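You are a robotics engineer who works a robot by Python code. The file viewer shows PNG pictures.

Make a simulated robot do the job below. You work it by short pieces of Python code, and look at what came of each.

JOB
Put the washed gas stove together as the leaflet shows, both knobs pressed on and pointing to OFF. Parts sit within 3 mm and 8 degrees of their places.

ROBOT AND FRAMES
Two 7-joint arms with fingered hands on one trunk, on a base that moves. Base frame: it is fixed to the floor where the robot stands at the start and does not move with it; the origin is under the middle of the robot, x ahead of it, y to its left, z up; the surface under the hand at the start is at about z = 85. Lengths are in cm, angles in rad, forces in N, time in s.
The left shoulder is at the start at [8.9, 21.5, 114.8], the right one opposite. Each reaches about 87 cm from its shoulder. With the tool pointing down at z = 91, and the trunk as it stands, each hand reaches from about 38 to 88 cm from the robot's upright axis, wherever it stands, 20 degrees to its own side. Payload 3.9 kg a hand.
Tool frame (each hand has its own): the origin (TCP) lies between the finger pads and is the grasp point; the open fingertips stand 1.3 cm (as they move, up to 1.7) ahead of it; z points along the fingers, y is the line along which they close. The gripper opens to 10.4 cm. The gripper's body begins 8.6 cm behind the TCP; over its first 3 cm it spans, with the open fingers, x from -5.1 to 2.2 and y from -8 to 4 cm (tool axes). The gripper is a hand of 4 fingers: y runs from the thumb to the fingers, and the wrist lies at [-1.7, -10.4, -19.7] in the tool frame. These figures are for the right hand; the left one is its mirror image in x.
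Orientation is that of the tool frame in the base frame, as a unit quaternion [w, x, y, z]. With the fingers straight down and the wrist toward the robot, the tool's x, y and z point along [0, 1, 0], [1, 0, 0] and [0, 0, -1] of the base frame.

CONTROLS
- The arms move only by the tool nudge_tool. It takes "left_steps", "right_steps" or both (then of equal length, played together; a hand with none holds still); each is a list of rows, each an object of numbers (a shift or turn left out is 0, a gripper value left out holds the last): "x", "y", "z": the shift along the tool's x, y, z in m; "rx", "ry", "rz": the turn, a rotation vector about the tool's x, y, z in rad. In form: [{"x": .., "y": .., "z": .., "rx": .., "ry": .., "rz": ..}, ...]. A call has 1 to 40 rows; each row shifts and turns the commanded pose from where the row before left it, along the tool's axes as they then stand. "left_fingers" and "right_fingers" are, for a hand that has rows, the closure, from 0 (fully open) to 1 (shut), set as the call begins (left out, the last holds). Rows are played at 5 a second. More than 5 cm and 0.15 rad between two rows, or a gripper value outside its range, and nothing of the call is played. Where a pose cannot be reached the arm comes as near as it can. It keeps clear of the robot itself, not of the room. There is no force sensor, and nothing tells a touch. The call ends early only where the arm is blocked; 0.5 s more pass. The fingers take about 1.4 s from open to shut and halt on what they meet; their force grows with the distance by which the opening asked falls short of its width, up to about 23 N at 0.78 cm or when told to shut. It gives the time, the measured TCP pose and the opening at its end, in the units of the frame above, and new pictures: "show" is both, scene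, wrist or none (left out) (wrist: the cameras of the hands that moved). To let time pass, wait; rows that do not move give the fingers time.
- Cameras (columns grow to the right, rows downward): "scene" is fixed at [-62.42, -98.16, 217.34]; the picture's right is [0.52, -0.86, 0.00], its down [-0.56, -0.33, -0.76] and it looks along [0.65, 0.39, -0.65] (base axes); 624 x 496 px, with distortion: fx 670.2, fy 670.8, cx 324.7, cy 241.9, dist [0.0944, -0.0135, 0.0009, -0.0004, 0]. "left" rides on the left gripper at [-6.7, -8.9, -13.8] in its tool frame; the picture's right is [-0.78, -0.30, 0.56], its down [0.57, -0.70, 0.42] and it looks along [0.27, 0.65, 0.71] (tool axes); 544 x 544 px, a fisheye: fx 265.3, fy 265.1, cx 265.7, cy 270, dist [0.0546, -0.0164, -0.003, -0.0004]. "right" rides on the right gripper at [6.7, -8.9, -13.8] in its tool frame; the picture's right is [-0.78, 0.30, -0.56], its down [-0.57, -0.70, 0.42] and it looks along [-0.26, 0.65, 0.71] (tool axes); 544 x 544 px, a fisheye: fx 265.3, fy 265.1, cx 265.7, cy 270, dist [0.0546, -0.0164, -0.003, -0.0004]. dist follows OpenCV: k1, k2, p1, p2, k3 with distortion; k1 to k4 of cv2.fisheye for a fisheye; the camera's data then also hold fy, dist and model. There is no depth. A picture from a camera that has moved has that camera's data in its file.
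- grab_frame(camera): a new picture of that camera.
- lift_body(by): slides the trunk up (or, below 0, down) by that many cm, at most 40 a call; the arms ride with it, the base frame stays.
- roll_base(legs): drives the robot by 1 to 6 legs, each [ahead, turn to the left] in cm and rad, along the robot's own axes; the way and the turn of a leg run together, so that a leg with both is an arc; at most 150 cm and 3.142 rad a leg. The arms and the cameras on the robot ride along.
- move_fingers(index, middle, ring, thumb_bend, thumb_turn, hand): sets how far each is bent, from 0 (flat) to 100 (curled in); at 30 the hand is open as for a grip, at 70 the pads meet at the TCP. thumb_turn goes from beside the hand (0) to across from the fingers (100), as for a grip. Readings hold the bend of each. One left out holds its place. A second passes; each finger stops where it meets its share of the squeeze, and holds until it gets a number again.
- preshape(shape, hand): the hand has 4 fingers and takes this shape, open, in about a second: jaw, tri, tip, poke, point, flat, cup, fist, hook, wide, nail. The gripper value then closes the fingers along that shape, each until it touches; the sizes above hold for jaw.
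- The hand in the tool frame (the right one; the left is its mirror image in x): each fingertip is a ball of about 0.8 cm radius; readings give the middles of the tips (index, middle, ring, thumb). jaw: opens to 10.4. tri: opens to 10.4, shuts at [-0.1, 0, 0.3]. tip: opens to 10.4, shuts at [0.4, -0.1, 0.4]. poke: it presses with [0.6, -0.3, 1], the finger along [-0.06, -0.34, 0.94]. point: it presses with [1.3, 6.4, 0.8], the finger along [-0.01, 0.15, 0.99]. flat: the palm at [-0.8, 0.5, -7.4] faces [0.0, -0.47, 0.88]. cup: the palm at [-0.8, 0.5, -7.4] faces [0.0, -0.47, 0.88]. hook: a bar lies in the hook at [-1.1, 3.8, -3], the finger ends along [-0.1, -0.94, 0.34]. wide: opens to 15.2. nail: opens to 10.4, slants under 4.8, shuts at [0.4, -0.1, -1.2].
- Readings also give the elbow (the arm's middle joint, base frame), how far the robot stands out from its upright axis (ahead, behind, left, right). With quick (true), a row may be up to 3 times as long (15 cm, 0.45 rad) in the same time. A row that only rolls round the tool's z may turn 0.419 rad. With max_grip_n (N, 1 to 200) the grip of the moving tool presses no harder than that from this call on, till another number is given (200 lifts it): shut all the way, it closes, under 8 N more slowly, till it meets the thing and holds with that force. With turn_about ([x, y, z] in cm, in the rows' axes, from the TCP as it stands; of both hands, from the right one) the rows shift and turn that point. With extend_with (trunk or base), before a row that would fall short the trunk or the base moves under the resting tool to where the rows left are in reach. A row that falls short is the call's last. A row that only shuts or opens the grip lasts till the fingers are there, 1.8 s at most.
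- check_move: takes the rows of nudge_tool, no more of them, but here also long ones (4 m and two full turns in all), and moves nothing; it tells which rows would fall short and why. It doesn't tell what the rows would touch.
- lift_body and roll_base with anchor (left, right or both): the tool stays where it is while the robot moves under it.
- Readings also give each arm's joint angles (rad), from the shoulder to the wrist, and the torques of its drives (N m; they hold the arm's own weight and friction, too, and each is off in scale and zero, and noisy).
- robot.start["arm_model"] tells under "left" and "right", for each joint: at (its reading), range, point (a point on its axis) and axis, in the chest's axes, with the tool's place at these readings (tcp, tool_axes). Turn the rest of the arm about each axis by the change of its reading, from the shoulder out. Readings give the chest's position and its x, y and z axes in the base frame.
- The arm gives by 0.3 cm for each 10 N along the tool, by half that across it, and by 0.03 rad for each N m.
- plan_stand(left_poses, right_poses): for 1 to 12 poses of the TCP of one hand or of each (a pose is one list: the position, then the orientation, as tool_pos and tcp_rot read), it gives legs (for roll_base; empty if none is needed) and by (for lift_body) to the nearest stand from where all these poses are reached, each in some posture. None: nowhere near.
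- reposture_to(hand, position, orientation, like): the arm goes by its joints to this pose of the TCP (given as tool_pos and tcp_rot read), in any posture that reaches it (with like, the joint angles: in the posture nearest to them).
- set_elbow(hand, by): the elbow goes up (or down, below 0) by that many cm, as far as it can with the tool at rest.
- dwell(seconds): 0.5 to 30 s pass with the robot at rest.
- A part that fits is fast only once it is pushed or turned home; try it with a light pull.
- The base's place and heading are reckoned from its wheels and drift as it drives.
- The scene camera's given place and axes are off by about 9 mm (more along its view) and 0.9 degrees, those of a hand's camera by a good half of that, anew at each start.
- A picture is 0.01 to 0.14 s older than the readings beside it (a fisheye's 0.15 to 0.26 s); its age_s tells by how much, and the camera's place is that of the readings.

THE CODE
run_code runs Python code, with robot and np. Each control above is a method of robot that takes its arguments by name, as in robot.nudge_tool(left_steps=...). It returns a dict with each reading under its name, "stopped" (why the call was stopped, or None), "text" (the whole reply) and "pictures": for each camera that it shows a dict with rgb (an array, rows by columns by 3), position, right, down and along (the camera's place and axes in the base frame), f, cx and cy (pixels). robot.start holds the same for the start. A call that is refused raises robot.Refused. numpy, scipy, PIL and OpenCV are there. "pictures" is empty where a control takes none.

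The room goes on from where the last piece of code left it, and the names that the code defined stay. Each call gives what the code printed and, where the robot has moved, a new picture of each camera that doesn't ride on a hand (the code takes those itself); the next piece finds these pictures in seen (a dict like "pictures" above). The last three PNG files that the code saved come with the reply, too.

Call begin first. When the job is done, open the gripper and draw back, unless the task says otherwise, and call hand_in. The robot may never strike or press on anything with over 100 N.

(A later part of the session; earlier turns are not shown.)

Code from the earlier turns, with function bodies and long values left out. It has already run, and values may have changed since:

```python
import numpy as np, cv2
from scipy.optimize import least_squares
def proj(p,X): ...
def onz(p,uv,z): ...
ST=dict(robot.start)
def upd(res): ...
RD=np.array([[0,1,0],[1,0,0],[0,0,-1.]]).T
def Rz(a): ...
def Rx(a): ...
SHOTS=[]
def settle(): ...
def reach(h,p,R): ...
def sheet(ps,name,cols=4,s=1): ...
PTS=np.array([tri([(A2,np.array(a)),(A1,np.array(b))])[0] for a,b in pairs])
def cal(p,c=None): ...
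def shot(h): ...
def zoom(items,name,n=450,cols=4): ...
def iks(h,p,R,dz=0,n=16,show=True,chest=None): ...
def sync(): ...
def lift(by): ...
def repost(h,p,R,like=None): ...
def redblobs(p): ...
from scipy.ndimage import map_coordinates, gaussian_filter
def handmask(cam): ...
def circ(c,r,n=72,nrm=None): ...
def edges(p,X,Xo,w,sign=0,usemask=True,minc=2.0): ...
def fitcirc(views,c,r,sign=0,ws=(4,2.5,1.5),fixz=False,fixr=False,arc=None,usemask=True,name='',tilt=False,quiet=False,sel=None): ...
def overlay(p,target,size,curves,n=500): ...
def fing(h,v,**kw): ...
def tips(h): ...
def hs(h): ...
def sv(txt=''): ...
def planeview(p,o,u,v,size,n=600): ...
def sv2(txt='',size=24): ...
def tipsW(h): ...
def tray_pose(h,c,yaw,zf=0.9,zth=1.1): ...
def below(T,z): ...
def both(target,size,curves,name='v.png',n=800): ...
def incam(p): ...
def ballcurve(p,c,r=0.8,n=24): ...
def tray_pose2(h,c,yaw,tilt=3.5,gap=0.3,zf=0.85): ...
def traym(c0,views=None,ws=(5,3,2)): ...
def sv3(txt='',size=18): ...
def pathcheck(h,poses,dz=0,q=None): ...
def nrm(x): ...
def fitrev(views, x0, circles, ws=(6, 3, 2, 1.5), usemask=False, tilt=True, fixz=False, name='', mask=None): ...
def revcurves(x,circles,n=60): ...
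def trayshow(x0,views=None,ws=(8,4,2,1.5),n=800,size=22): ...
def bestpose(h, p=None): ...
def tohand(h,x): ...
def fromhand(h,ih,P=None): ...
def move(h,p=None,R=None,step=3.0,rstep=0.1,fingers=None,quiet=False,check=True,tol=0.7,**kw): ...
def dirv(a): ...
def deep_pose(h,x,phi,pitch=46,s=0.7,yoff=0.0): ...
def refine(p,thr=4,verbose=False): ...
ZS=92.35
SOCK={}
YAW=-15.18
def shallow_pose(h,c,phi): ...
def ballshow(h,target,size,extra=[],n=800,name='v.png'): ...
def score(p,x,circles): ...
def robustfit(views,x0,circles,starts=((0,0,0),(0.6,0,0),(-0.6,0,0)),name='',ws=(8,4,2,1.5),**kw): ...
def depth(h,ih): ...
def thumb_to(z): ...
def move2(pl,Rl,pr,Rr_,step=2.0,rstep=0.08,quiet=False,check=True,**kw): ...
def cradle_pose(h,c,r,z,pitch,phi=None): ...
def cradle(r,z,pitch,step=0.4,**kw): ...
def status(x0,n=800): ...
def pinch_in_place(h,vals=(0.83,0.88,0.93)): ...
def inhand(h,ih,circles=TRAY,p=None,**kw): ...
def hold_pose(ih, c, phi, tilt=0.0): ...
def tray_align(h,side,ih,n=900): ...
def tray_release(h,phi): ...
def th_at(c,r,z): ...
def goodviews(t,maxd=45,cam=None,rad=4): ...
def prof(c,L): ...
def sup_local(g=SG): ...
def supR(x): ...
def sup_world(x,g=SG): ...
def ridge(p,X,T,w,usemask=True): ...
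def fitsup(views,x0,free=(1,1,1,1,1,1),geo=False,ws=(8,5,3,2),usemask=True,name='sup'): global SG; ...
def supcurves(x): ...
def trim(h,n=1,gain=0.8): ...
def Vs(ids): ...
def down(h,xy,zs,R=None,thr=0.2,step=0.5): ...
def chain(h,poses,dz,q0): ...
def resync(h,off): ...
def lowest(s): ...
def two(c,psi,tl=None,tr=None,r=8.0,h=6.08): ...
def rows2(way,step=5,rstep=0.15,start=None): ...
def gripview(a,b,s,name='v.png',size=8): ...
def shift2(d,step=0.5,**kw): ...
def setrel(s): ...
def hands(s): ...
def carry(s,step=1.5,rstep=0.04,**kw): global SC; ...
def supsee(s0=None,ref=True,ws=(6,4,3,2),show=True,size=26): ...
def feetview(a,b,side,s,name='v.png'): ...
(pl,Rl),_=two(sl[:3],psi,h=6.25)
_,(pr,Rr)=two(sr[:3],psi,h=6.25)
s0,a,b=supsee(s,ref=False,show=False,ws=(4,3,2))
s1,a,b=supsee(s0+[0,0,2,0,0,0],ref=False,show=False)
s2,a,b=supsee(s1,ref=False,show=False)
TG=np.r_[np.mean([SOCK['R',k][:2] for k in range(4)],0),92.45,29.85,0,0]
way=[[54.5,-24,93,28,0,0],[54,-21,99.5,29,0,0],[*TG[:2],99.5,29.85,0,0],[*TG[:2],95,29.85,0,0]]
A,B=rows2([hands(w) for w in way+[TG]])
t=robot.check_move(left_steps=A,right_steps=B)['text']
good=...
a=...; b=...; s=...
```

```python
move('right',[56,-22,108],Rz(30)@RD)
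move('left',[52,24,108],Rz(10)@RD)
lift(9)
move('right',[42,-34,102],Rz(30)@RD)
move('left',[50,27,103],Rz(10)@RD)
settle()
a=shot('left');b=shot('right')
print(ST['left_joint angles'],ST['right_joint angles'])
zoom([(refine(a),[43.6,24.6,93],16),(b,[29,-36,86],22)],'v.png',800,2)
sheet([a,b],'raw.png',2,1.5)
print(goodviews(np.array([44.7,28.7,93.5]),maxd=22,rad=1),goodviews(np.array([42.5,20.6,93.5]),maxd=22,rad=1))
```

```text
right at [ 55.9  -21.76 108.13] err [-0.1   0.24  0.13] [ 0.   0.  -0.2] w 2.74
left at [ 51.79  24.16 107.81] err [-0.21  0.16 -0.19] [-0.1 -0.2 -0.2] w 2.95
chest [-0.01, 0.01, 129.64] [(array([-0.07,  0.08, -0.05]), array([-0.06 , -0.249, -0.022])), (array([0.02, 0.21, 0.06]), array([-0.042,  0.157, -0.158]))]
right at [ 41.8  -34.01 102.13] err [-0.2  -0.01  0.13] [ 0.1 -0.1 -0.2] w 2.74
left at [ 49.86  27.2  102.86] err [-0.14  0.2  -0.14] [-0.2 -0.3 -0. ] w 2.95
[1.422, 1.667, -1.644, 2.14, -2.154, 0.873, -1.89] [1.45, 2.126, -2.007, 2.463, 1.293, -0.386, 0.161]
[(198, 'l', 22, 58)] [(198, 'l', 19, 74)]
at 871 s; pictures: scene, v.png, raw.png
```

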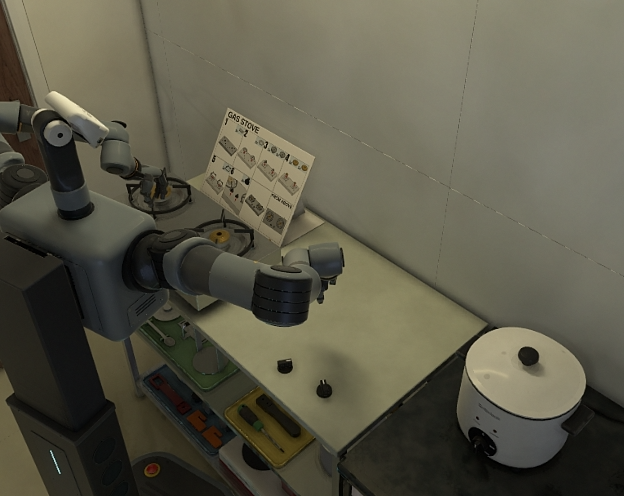

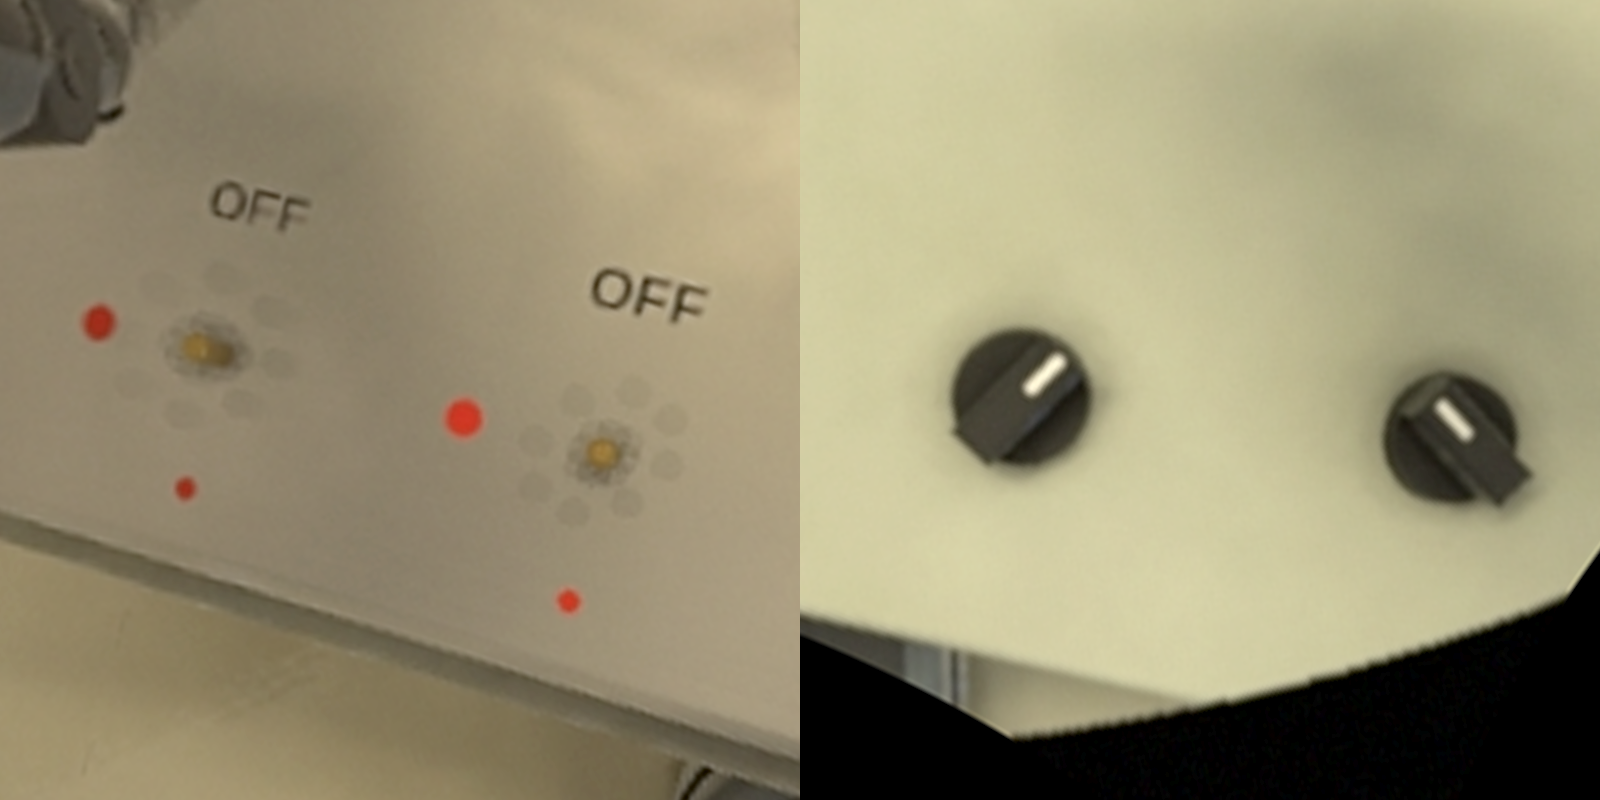

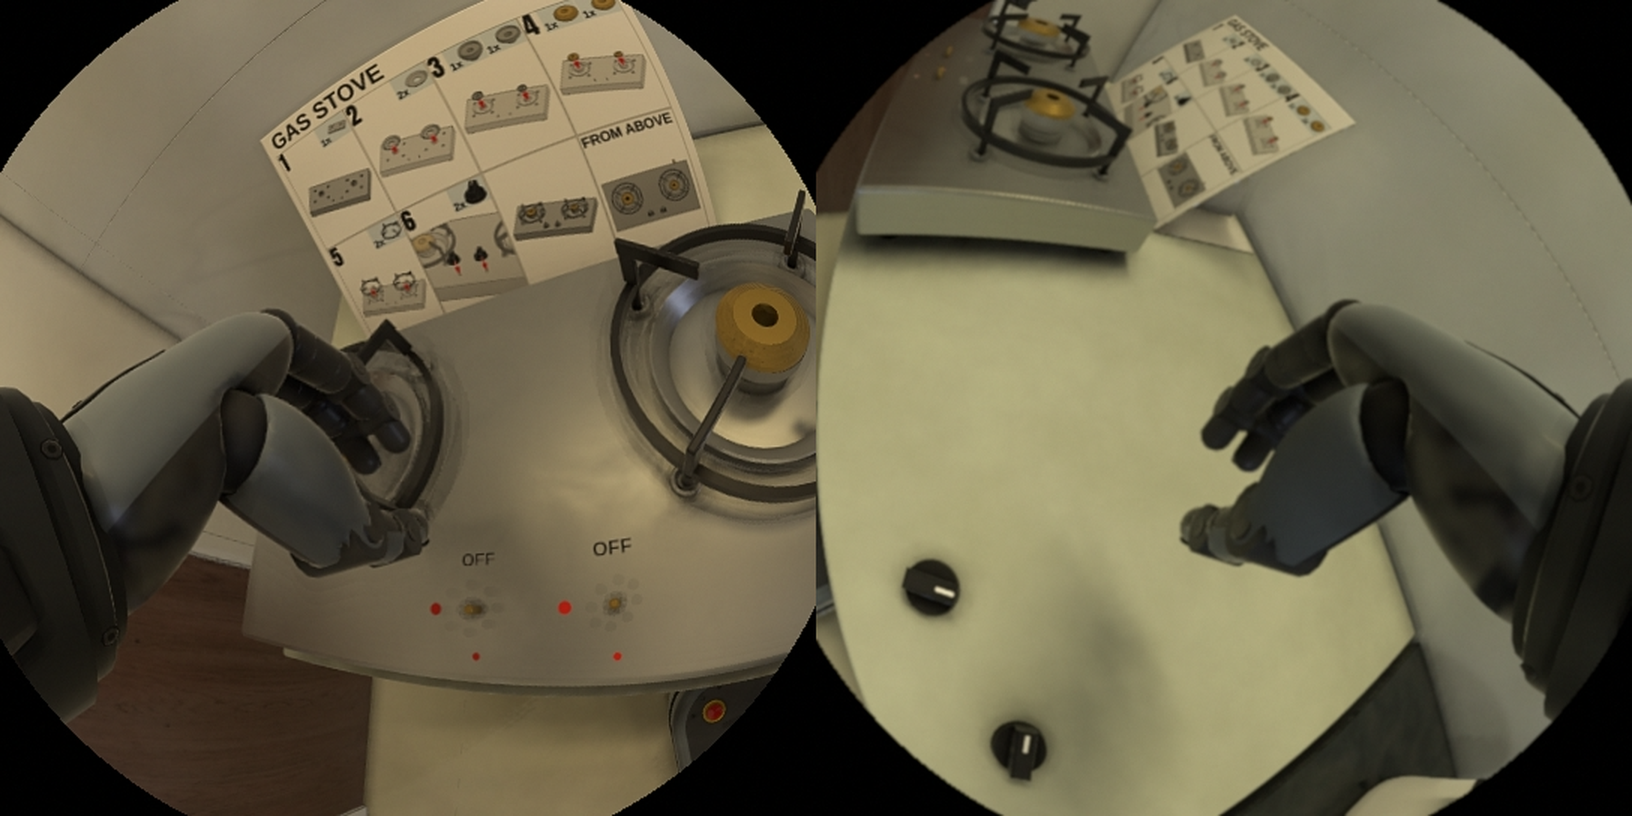

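```python
u=dirv(YAW);v=dirv(YAW+90)
STL=np.r_[((PTS[10]-2.96*v+PTS[11]+2.96*u)/2)[:2],ZS];STR=np.r_[((PTS[12]-2.96*v+PTS[13]+2.96*u)/2)[:2],ZS];print(STL,STR)
VS=[refine(a)]
for p,R in [([51,22,98],Rz(10)@RD@Rx(-22)),([50,23,97],Rz(0)@RD),([47,26,99],Rz(40)@RD@Rx(-15)),([46,30,101],Rz(70)@RD@Rx(-15))]:
    ok,t=reach('left',p,R)
    if not ok: print(t[:200]);continue
    move('left',p,R,step=2);settle();VS.append(refine(shot('left')))
zoom([(p,s+[0,0,1],4) for s in (STL,STR) for p in VS],'v.png',360,len(VS))
zoom([(VS[0],[77,24,93],22)],'v1.png',900,1)
```

```text
[44.688 28.687 92.35 ] [42.487 20.576 92.35 ]
left at [50.94 21.93 97.75] err [-0.06 -0.07 -0.25] [ 0.  -0.  -0.3] w 2.95
left at [49.79 23.16 96.79] err [-0.21  0.16 -0.21] [ 0.2 -0.2 -0.2] w 2.95
left at [46.93 26.03 98.88] err [-0.07  0.03 -0.12] [ 0.1 -0.4 -0.3] w 2.95
left at [ 45.81  30.02 100.86] err [-0.19  0.02 -0.14] [ 0.  -0.1 -0.2] w 2.95
at 883 s; pictures: scene, v.png, v1.png
```

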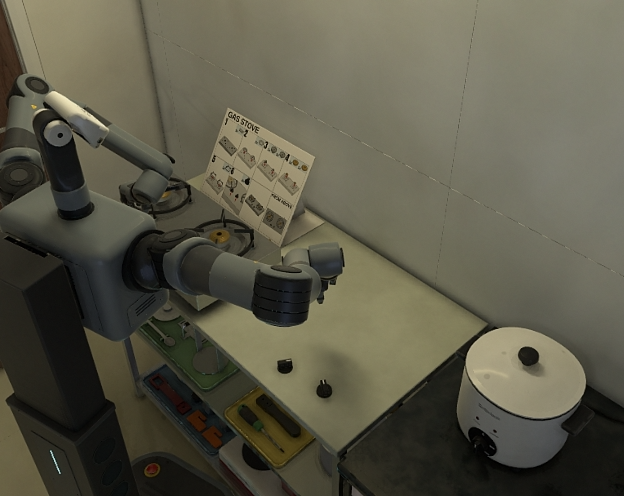

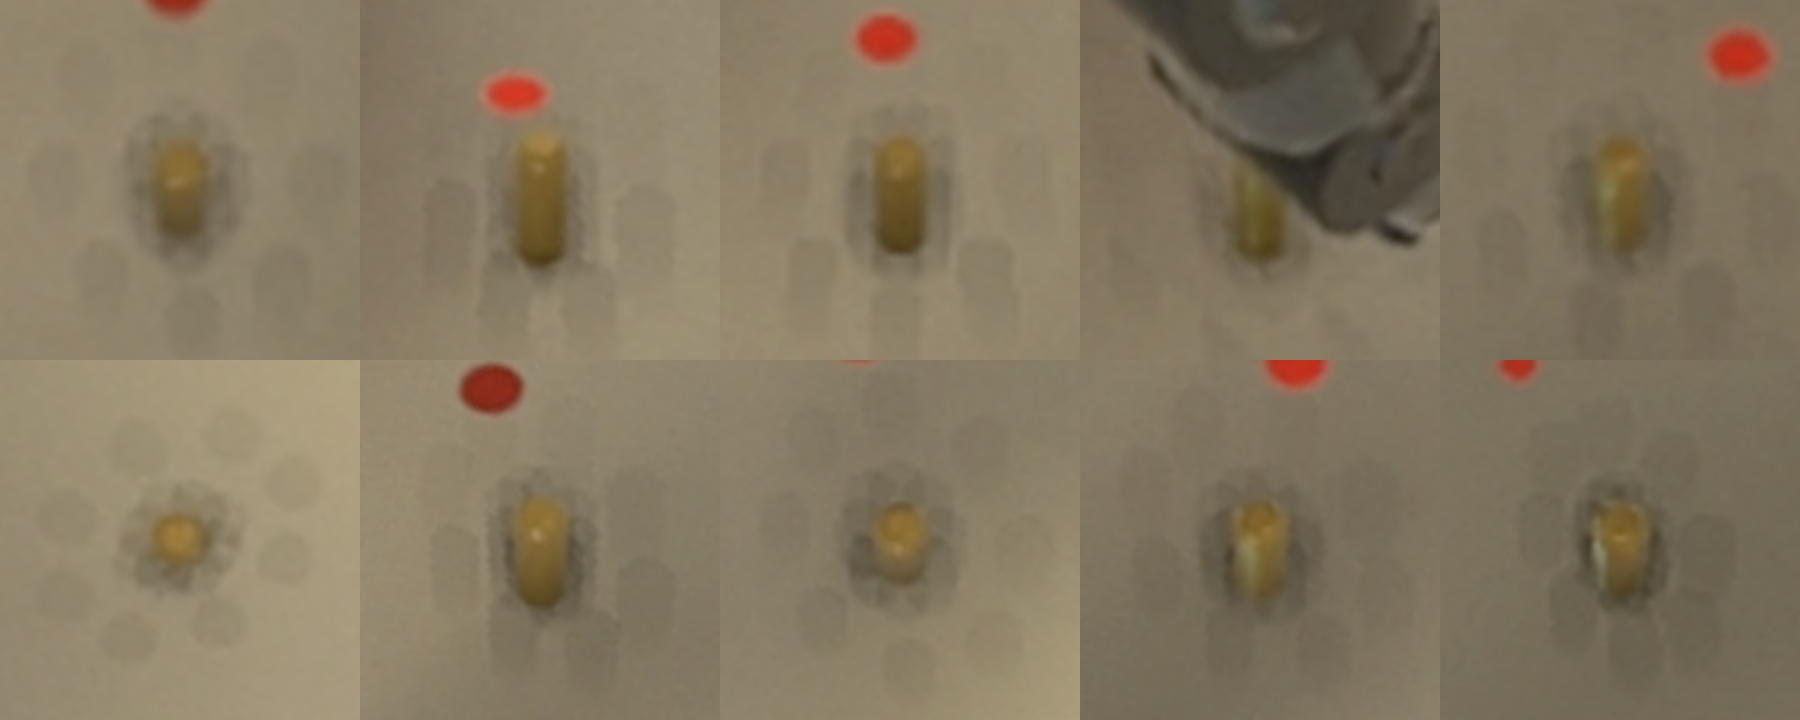

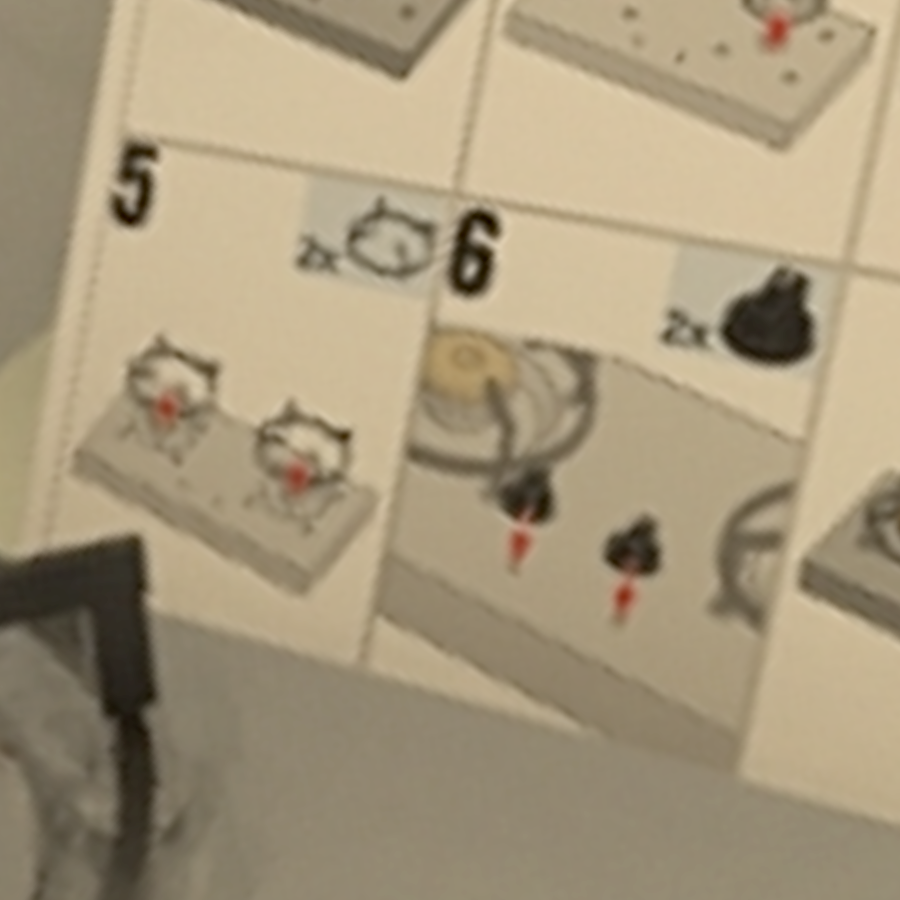

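```python
ims=[]
for p in (VS[1],VS[2]):
    for s in (STL,STR):
        ims.append(overlay(p,s+[0,0,1],3,[circ(s,0.3,16),circ(s+[0,0,1.5],0.2,12)],400))
sheet(ims,'v1.png',4)
bk=SHOTS[VS[0]['id']+1]
K1=onz(cal(bk),np.array([(930-816)/1.5,588/1.5]),85.6);K2=onz(cal(bk),np.array([(1018-816)/1.5,747/1.5]),85.6);print(K1,K2)
g1=goodviews(K1+[0,0,.5],rad=2);g2=goodviews(K2+[0,0,.5],rad=2);print(g1,g2)
g1=sorted(g1,key=lambda g:g[2])[:8];g2=sorted(g2,key=lambda g:g[2])[:8]
zoom([(g[0],K1+[0,0,.7],7) for g in g1]+[(g[0],K2+[0,0,.7],7) for g in g2],'v.png',400,4);print(g1,g2)
```

```text
[ 28.962 -31.147  85.6  ] [ 27.775 -43.265  85.6  ]
[(1, 'r', 44, 80), (16, 'l', 32, 79), (17, 'r', 40, 69), (60, 'r', 23, 65), (80, 'r', 30, 35), (107, 'r', 34, 31), (112, 'r', 30, 44), (123, 'r', 32, 41), (124, 'l', 28, 40), (125, 'r', 29, 36), (153, 'r', 28, 30), (154, 'l', 31, 44), (172, 'r', 27, 56), (173, 'r', 22, 47), (214, 'l', 22, 54), (215, 'r', 32, 40), (229, 'l', 30, 37), (323, 'r', 29, 86)] [(1, 'r', 44, 83), (80, 'r', 34, 30), (104, 'l', 39, 37), (107, 'r', 37, 29), (112, 'r', 32, 40), (121, 'r', 29, 32), (122, 'l', 36, 37), (123, 'r', 32, 42), (124, 'l', 34, 33), (125, 'r', 29, 37), (172, 'r', 22, 81), (173, 'r', 17, 78), (214, 'l', 30, 36), (229, 'l', 40, 26), (323, 'r', 31, 69)]
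[(173, 'r', 22, 47), (214, 'l', 22, 54), (60, 'r', 23, 65), (172, 'r', 27, 56), (124, 'l', 28, 40), (153, 'r', 28, 30), (125, 'r', 29, 36), (323, 'r', 29, 86)] [(173, 'r', 17, 78), (172, 'r', 22, 81), (121, 'r', 29, 32), (125, 'r', 29, 37), (214, 'l', 30, 36), (323, 'r', 31, 69), (112, 'r', 32, 40), (123, 'r', 32, 42)]
at 883 s; pictures: v1.png, v.png
```

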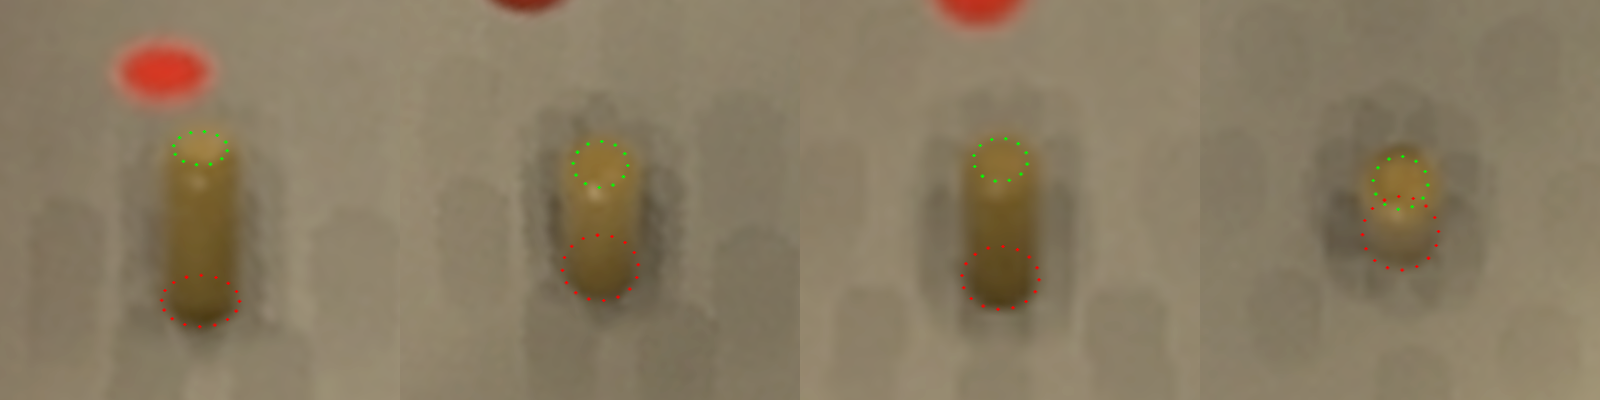

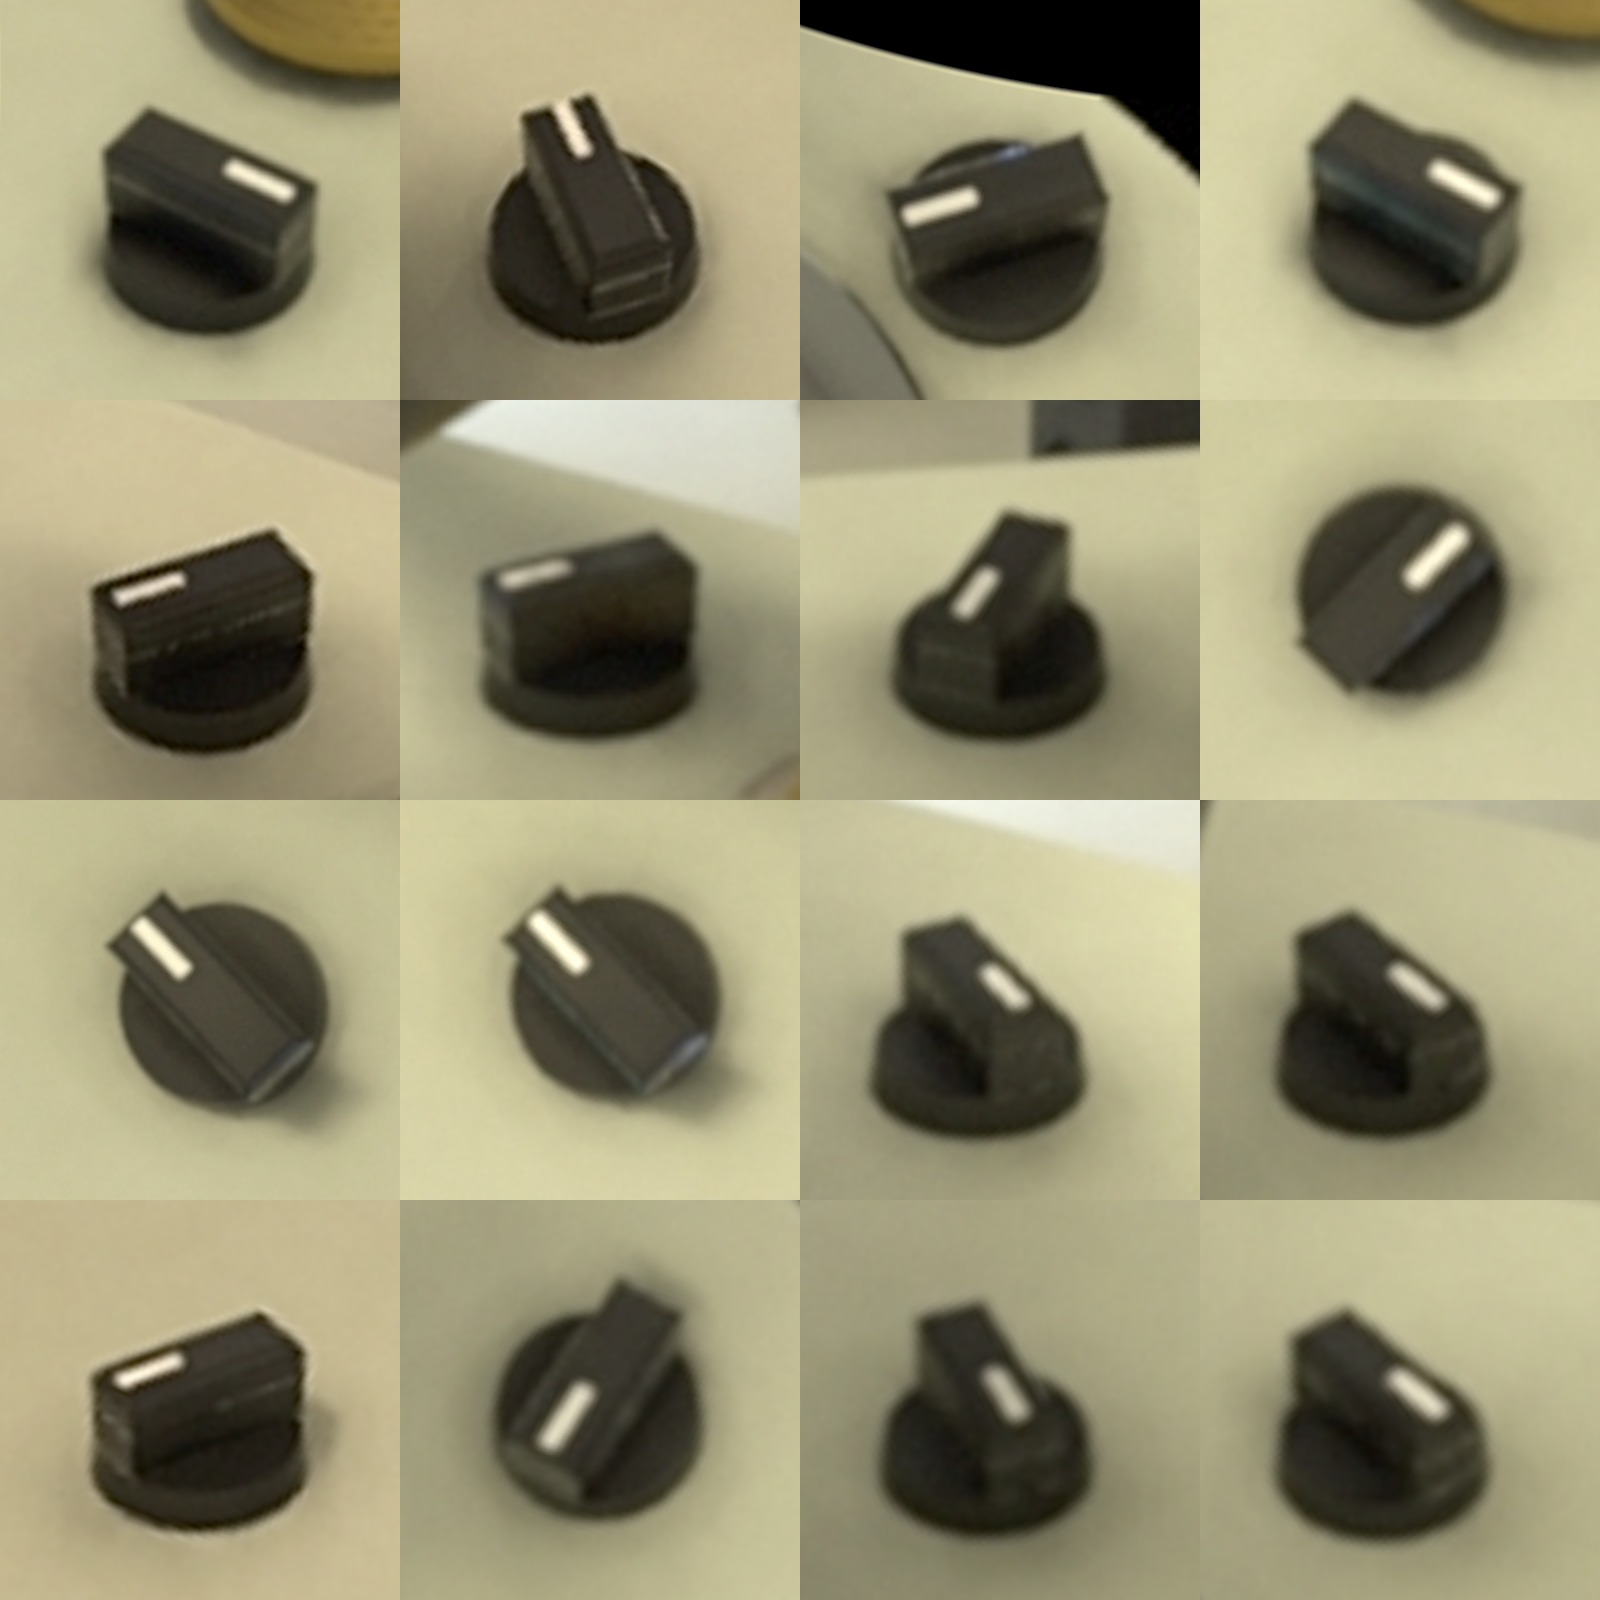

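```python
from scipy.spatial import ConvexHull
KG=np.array([1.88,0.6,1.7,0.72,0.55,1.5,2.3,0.35,1.55,0.16])  # R,hd,L,W,Wt,hm,H,m0,m1,mw
def kparts(g):
    R,hd,L,W,Wt,hm,H,m0,m1,mw=g
    t=np.arange(48)*2*np.pi/48
    disc=np.r_[np.c_[R*np.cos(t),R*np.sin(t),0*t],np.c_[R*np.cos(t),R*np.sin(t),0*t+hd]]
    fin=np.array([[sx*L,sy*w,z] for sx in(-1,1) for sy in(-1,1) for w,z in((W,hd),(W,hm),(Wt,H))])
    mark=np.array([[m0,-mw,H+.02],[m1,-mw,H+.02],[m1,mw,H+.02],[m0,mw,H+.02]])
    return disc,fin,mark
def kworld(x,g): R=supR(x);return [P@R.T+x[:3] for P in kparts(g)]
def ksamples(p,x,g):
    # silhouette samples as (part, i, j, s) with outward normals in the picture
    W=kworld(x,g);U=[proj(p,P) for P in W];H=[ConvexHull(u) for u in U];S=[]
    for k in range(3):
        vtx=H[k].vertices
        for i,j in zip(vtx,np.roll(vtx,-1)):
            d=U[k][j]-U[k][i];Ln=np.linalg.norm(d)
            if Ln<0.3: continue
            n=np.array([d[1],-d[0]])/Ln;m=max(1,int(Ln/2))
            for s in (np.arange(m)+.5)/m:
                q=U[k][i]+s*d
                if k<2 and (H[1-k].equations@np.r_[q,1]).max()<0.8: continue
                S.append((k,i,j,s,n[0],n[1],q[0],q[1]))
    return np.array(S)
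def kedges(p,S,w,minc):
    uv=S[:,6:8];n=S[:,4:6];s=np.arange(-w-.5,w+.51,0.25)
    P=uv[:,None]+s[None,:,None]*n[:,None]
    gray=p['rgb'].astype(float).mean(-1)
    V=map_coordinates(gray,[P[...,1],P[...,0]],order=3,mode='nearest')
    G=(V[:,4:]-V[:,:-4])*np.where(S[:,0]==2,-1,1)[:,None];s2=s[2:-2]
    k=G.argmax(1);ok=(G.max(1)>minc)&(k>0)&(k<len(s2)-1)
    kk=np.clip(k,1,len(s2)-2);i=np.arange(len(k));a,b,c=G[i,kk-1],G[i,kk],G[i,kk+1]
    off=s2[kk]+0.25*np.clip((a-c)/(2*(a-2*b+c)-1e-9),-1,1)
    return uv+off[:,None]*n,ok
def kpts(x,g,S):
    W=kworld(x,g);off=np.cumsum([0]+[len(w) for w in W]);A=np.concatenate(W);k=S[:,0].astype(int)
    return A[off[k]+S[:,1].astype(int)]*(1-S[:,3:4])+A[off[k]+S[:,2].astype(int)]*S[:,3:4]
def occl(p,X,balls):
    ok=np.ones(len(X),bool);o=p['position'];r=X-o;d=np.linalg.norm(r,axis=1);r=r/d[:,None]
    for c,rad in balls:
        t=r@(c-o);ok&=np.linalg.norm(o+r*t[:,None]-c,axis=1)>rad
    return ok
def fitknob(views,x0,free=(1,1,0,1,0,0),geo=False,ws=(5,3,2,1.5),name='knob',balls=(),minc=8,ret=False,perview=0):
    global KG
    x=np.r_[np.array(x0,float),KG];fr=np.array(list(free)+[geo]*10,bool);nv=len(views);nf=fr.sum();o=np.zeros((nv,2))
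    for w in ws:
        E=[]
        for p in views:
            S=ksamples(p,x[:6],x[6:]);e,ok=kedges(p,S,w,minc)
            if len(balls): ok&=occl(p,kpts(x[:6],x[6:],S),balls)
            E.append((S[ok],e[ok]))
        def f(y):
            z=x.copy();z[fr]=y[:nf];oo=y[nf:].reshape(-1,2) if perview else o
            return np.concatenate([((proj(p,kpts(z[:6],z[6:],S))+oo[i]-e)*S[:,4:6]).sum(1) for i,(p,(S,e)) in enumerate(zip(views,E))]+([oo.ravel()/perview] if perview else []))
        s=least_squares(f,np.r_[x[fr],o.ravel()] if perview else x[fr],loss='cauchy',f_scale=0.4);x[fr]=s.x[:nf]
    print(name,x[:6].round(2),x[6:].round(2) if geo else '','n',[len(e[1]) for e in E],'med %.2f'%np.median(np.abs(f(s.x))))
    if geo: KG=x[6:].copy()
    return (x[:6],E) if ret else x[:6]
def kcurves(p,x): S=ksamples(p,x,KG);X=kpts(x,KG,S);return [X[S[:,0]<2],X[S[:,0]==2]]
V1=Vs([173,214,60,172,124,154,323,229,16]);V2=Vs([173,172,121,125,214,323,124,122])
k1=fitknob(V1,[29.0,-31.15,84.95,-45,0,0],ws=(6,4,3))
k1=fitknob(V1,k1,geo=True,ws=(3,2,1.5),perview=1.0)
k2=fitknob(V2,[27.8,-43.25,84.95,35,0,0],ws=(6,4,3,2),perview=1.0)
sheet([overlay(p,k1[:3]+[0,0,1.2],6,kcurves(p,k1),400) for p in V1[:8]]+[overlay(p,k2[:3]+[0,0,1.2],6,kcurves(p,k2),400) for p in V2[:4]],'v.png',4)
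```

```text
knob [ 29.2  -31.07  84.95 -45.94   0.     0.  ]  n [81, 63, 73, 61, 70, 61, 58, 55, 58] med 0.88
knob [ 29.19 -31.    84.95 -45.02   0.     0.  ] [     1.97      0.41      1.69      0.14      1.45 326691.01      2.38      0.37      1.6       0.16] n [12, 27, 33, 39, 18, 43, 21, 17, 40] med 0.13
knob [ 27.97 -43.09  84.95  44.05   0.     0.  ]  n [9, 32, 32, 68, 28, 17, 91, 97] med 0.86
at 883 s; pictures: v.png
```

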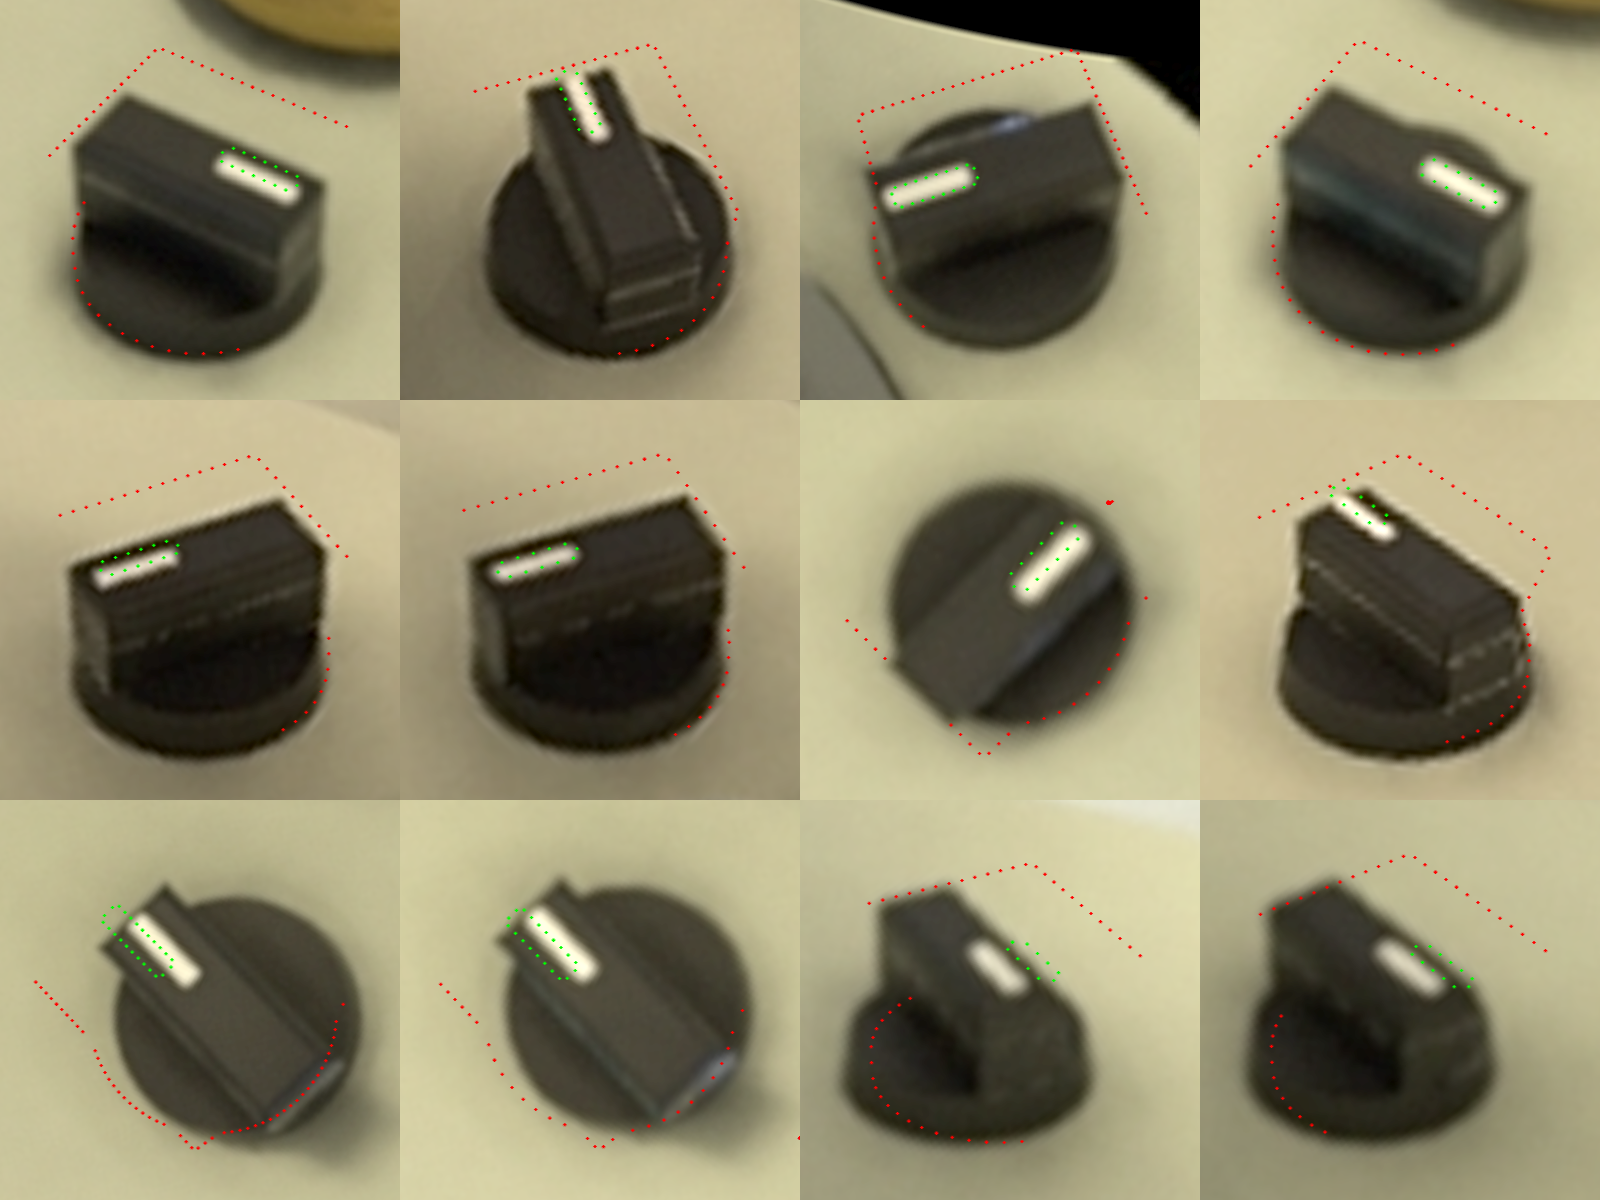

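```python
KG=np.array([1.88,0.6,1.7,0.72,0.58,1.5,2.3,0.37,1.58,0.16]);KG0=KG.copy()
def fitknob(views,x0,free=(1,1,0,1,0,0),geo=False,ws=(5,3,2,1.5),name='knob',balls=(),minc=8,ret=False,perview=0,prior=None):
    global KG
    x=np.r_[np.array(x0,float),KG];gf=np.array([1,1,1,1,1,0,1,1,1,0])*geo;fr=np.r_[free,gf].astype(bool);nv=len(views);nf=fr.sum();o=np.zeros((nv,2))
    x00=x.copy();sg=np.r_[[3,3,3,30,15,15] if prior is None else prior,[0.1]*10]
    for w in ws:
        E=[]
        for i,p in enumerate(views):
            S=ksamples(p,x[:6],x[6:]);S[:,6:8]+=o[i];e,ok=kedges(p,S,w,minc)
            if len(balls): ok&=occl(p,kpts(x[:6],x[6:],S),balls)
            E.append((S[ok],e[ok]))
        def f(y):
            z=x.copy();z[fr]=y[:nf];oo=y[nf:].reshape(-1,2) if perview else o
            return np.concatenate([((proj(p,kpts(z[:6],z[6:],S))+oo[i]-e)*S[:,4:6]).sum(1) for i,(p,(S,e)) in enumerate(zip(views,E))]+([0.3*oo.ravel()/perview] if perview else [])+[0.3*((z-x00)/sg)[fr]])
        s=least_squares(f,np.r_[x[fr],o.ravel()] if perview else x[fr],loss='soft_l1' if w>2.5 else 'cauchy',f_scale=0.4);x[fr]=s.x[:nf]
        if perview: o=s.x[nf:].reshape(-1,2)
    print(name,x[:6].round(2),x[6:].round(2) if geo else '','n',[len(e[1]) for e in E],'med %.2f'%np.median(np.abs(f(s.x))),o.round(1).tolist() if perview else '')
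    if geo: KG=x[6:].copy()
    return (x[:6],E) if ret else x[:6]
k1=fitknob(V1,[29.15,-31.07,84.95,-45,0,0],ws=(5,4,3),perview=1.0)
k1=fitknob(V1,k1,geo=True,ws=(4,3,2,1.5),perview=1.0)
k2=fitknob(V2,[27.8,-43.25,84.95,40,0,0],ws=(6,4,3,2),perview=1.0)
kk=[fitknob([p],k1,ws=(4,3,2),name='v%d'%p['id']) for p in V1[:8]]+[fitknob([p],k2,ws=(4,3,2),name='v%d'%p['id']) for p in V2[:4]]
sheet([overlay(p,k[:3]+[0,0,1.2],6,kcurves(p,k),400) for p,k in zip(V1[:8]+V2[:4],kk)],'v.png',4)
```

```text
knob [ 29.03 -30.9   84.95 -45.23   0.     0.  ]  n [81, 74, 72, 64, 69, 61, 60, 66, 57] med 0.45 [[2.2, 2.5], [0.5, -0.3], [2.8, -1.8], [2.8, 0.7], [3.0, 0.3], [2.1, 0.5], [1.6, 1.8], [-0.3, 1.4], [-0.8, -0.8]]
knob [ 29.23 -30.93  84.95 -45.24   0.     0.  ] [1.94 0.52 1.69 0.86 0.54 1.5  2.4  0.36 1.62 0.16] n [80, 68, 71, 61, 69, 62, 53, 64, 54] med 0.15 [[-0.7, 3.2], [2.7, -0.3], [1.8, 0.1], [0.5, 1.2], [1.6, -0.1], [0.7, 0.4], [-0.5, 2.4], [1.7, 1.7], [0.3, 0.5]]
knob [ 27.9  -43.34  84.95  43.04   0.     0.  ]  n [116, 70, 71, 68, 64, 62, 63, 66] med 0.23 [[-0.3, 3.2], [0.6, 0.3], [0.3, -3.4], [0.6, -2.3], [1.1, 0.6], [-0.5, 0.9], [1.4, -0.7], [2.1, -0.0]]
v173 [ 29.09 -31.21  84.95 -44.69   0.     0.  ]  n [82] med 0.24 
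v214 [ 29.   -30.92  84.95 -44.93   0.     0.  ]  n [72] med 0.25 
v60 [ 29.26 -31.06  84.95 -45.16   0.     0.  ]  n [71] med 0.13 
v172 [ 29.23 -31.06  84.95 -44.36   0.     0.  ]  n [61] med 0.19 
v124 [ 29.44 -30.95  84.95 -45.6    0.     0.  ]  n [69] med 0.10 
v154 [ 29.3  -30.99  84.95 -45.4    0.     0.  ]  n [63] med 0.11 
v323 [ 29.06 -31.11  84.95 -44.66   0.     0.  ]  n [52] med 0.26 
v229 [ 29.08 -30.65  84.95 -45.35   0.     0.  ]  n [64] med 0.10 
v173 [ 27.78 -43.5   84.95  43.03   0.     0.  ]  n [118] med 0.33 
v172 [ 27.93 -43.39  84.95  43.51   0.     0.  ]  n [69] med 0.31 
v121 [ 28.24 -43.55  84.95  41.24   0.     0.  ]  n [72] med 0.27 
v125 [ 28.03 -43.55  84.95  41.25   0.     0.  ]  n [67] med 0.25
at 883 s; pictures: v.png
```

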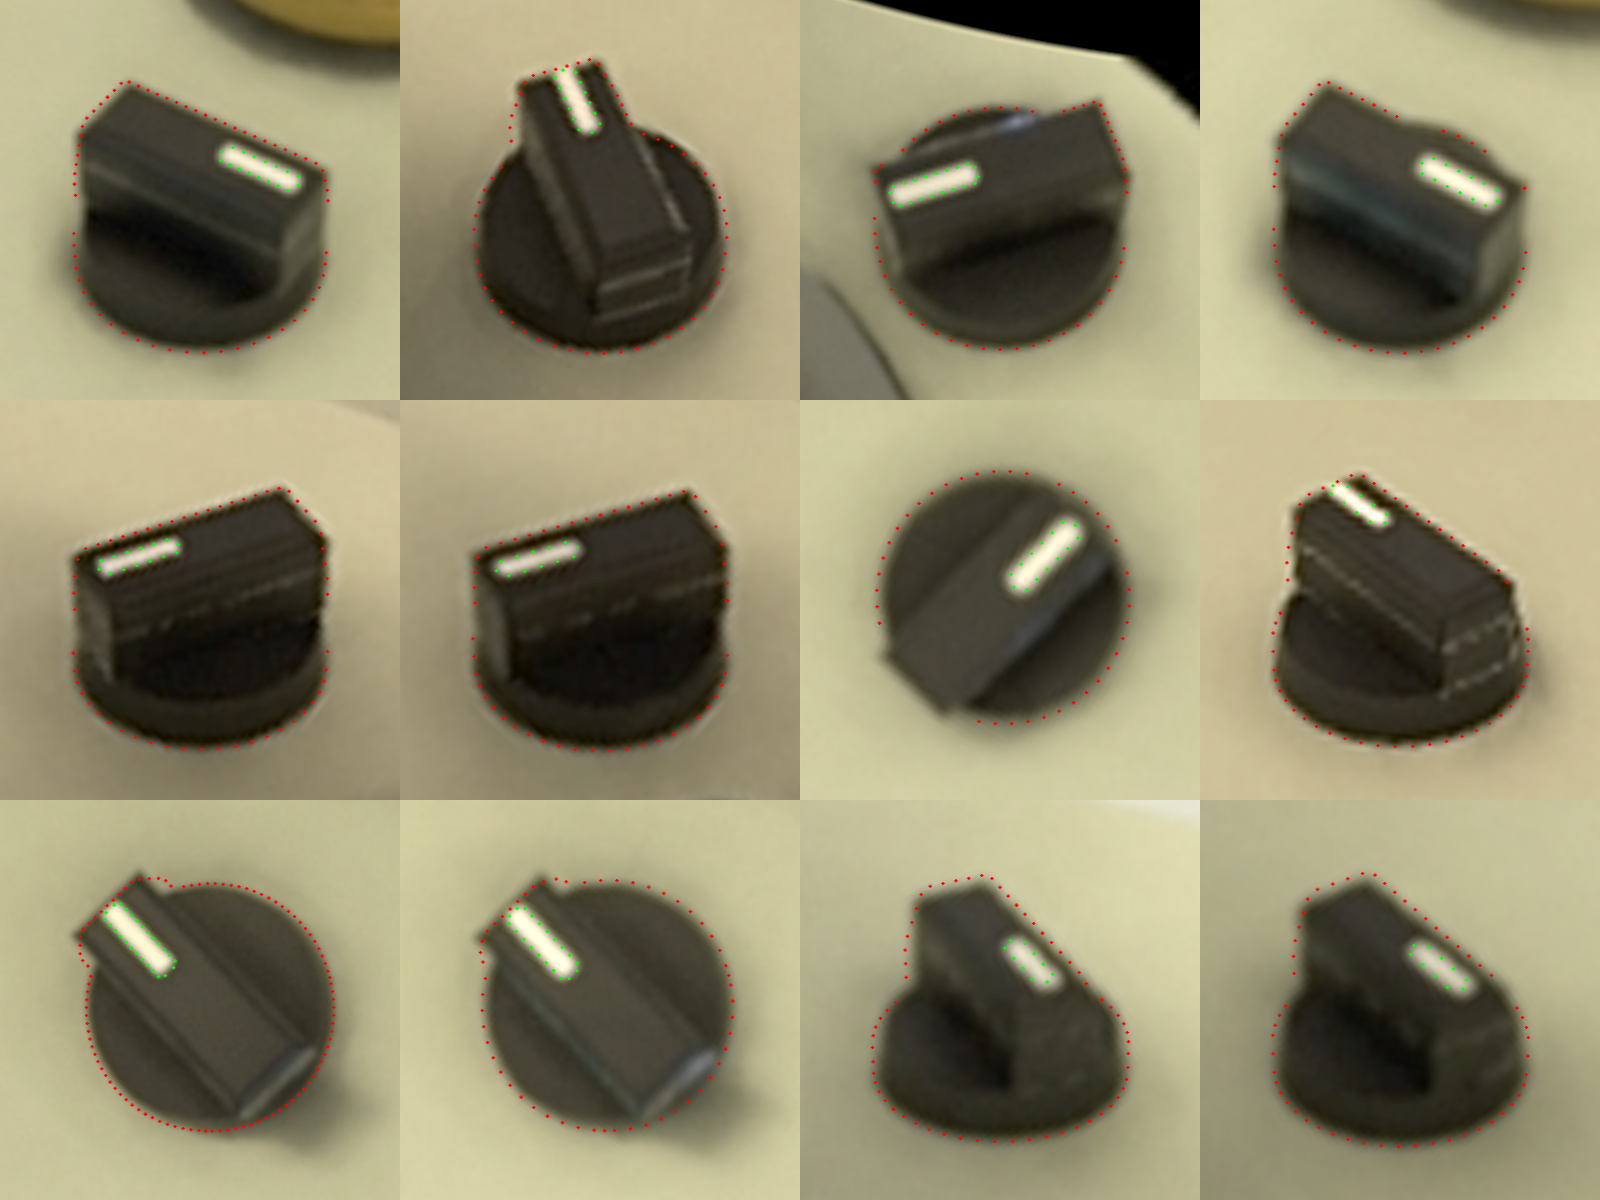

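```python
KG[3]=0.74;KG[0]=1.92
k1=np.array([29.15,-31.05,84.95,-45,0,0]);k2=np.array([27.9,-43.45,84.95,42.8,0,0])
for dz in (0,-5):
    print('dz',dz)
    q=pathcheck('right',[(k1[:3]+[0,0,8],Rz(45)@RD),(k1[:3]+[0,0,2],Rz(45)@RD),([40,-20,103],Rz(60)@RD),([42,10,104],Rz(74.8)@RD),(STL+[0,0,2],Rz(74.8)@RD),(STR+[0,0,2],Rz(74.8)@RD),([40,-25,104],Rz(74.8)@RD),(k2[:3]+[0,0,8],Rz(132.8)@RD),(k2[:3]+[0,0,2],Rz(132.8)@RD)],dz=dz)
print('left');pathcheck('left',[([44,42,101],Rz(0)@RD@Rx(-30)),([41,41,97],Rz(-10)@RD@Rx(-30))])
```

```text
dz 0
[ 29.2 -31.   93. ] [ 1.24  2.14 -2.42  2.45  0.22  0.02  0.59] err 0.15 margin 0.00 elbow [  3. -49. 139.] wrist [ 23. -40. 113.]
[ 29.2 -31.   87. ] [ 1.79  2.18 -2.57  2.34 -0.09 -0.01  0.73] err 38.25 margin 0.00 elbow [  2. -50. 137.] wrist [ 31. -39. 120.]
[ 40. -20. 103.] [ 0.78  1.81 -1.21  2.2  -1.11  0.53  2.36] err 7.30 margin 0.05 elbow [ 12. -50. 136.] wrist [ 36. -30. 123.]
[ 42.  10. 104.] [ 0.64  0.36 -0.64  1.84 -2.2   1.41  2.86] err 0.74 margin 0.00 elbow [ 27. -29. 109.] wrist [ 41.  -1. 124.]
[44.7 28.7 94.4] [ 0.97 -0.07 -0.95  1.03 -2.22  0.97  2.87] err 0.00 margin 0.13 elbow [ 31. -14. 114.] wrist [ 44.  18. 114.]
[42.5 20.6 94.4] [ 0.65  0.08 -0.78  1.45 -2.41  1.18  2.8 ] err 0.00 margin 0.12 elbow [ 27. -20. 108.] wrist [ 41.  10. 114.]
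[ 40. -25. 104.] [-0.1   1.44 -0.11  1.99 -1.21  1.07  2.06] err 0.00 margin 0.29 elbow [  8. -51. 126.] wrist [ 39. -36. 124.]
[ 27.9 -43.4  93. ] [-0.07  1.76 -0.66  1.66 -0.96  1.35  0.56] err 0.00 margin 0.58 elbow [  9. -51. 133.] wrist [ 36. -50. 113.]
[ 27.9 -43.4  87. ] [ 0.22  1.64 -1.04  1.55 -0.99  1.27  0.52] err 0.00 margin 0.67 elbow [ 11. -51. 130.] wrist [ 36. -50. 107.]
dz -5
[ 29.2 -31.   93. ] [ 0.72  2.35 -1.48  2.51  2.01 -0.15 -0.76] err 15.84 margin 0.00 elbow [  1. -46. 141.] wrist [ 24. -46. 114.]
[ 29.2 -31.   87. ] [-0.44  2.2  -0.46  2.51  2.17  0.18 -0.83] err 14.24 margin 0.00 elbow [ 12. -47. 139.] wrist [ 23. -40. 107.]
[ 40. -20. 103.] [ 0.08  1.98 -0.18  2.51  1.9  -0.55 -0.25] err 9.93 margin 0.00 elbow [ 10. -49. 136.] wrist [ 37. -31. 123.]
[ 42.  10. 104.] [ 1.04  0.69 -1.05  2.21  1.1  -1.16  0.33] err 3.76 margin 0.00 elbow [ 33. -34. 116.] wrist [ 41.  -1. 124.]
[44.7 28.7 94.4] [ 1.27  0.1  -1.36  1.47  1.01 -0.88  0.38] err 0.00 margin 0.42 elbow [ 36. -16. 116.] wrist [ 44.  18. 114.]
[42.5 20.6 94.4] [ 1.13  0.37 -1.35  1.83  0.9  -0.95  0.43] err 0.00 margin 0.56 elbow [ 35. -25. 114.] wrist [ 41.  10. 114.]
[ 40. -25. 104.] [ 0.49  2.   -0.56  2.37  2.37 -0.78 -0.92] err 0.00 margin 0.03 elbow [  9. -49. 137.] wrist [ 39. -36. 124.]
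[ 27.9 -43.4  93. ] [ 0.76  1.98 -1.3   2.08  2.29 -1.33 -2.28] err 0.00 margin 0.21 elbow [  9. -50. 135.] wrist [ 36. -50. 113.]
[ 27.9 -43.4  87. ] [ 0.47  1.83 -1.1   1.99  2.2  -1.25 -2.29] err 0.00 margin 0.45 elbow [ 11. -51. 131.] wrist [ 36. -50. 107.]
left
[ 44.  42. 101.] [ 0.54  2.15 -1.23  2.51 -2.86  0.66 -0.79] err 35.15 margin 0.00 elbow [  6.  48. 143.] wrist [ 22.  36. 115.]
[41. 41. 97.] [ 1.15  2.02 -2.19  1.97 -1.74 -0.64 -3.  ] err 38.38 margin 0.00 elbow [  6.  50. 139.] wrist [ 23.  46. 109.]
at 883 s; pictures: none, as the robot has not moved
```

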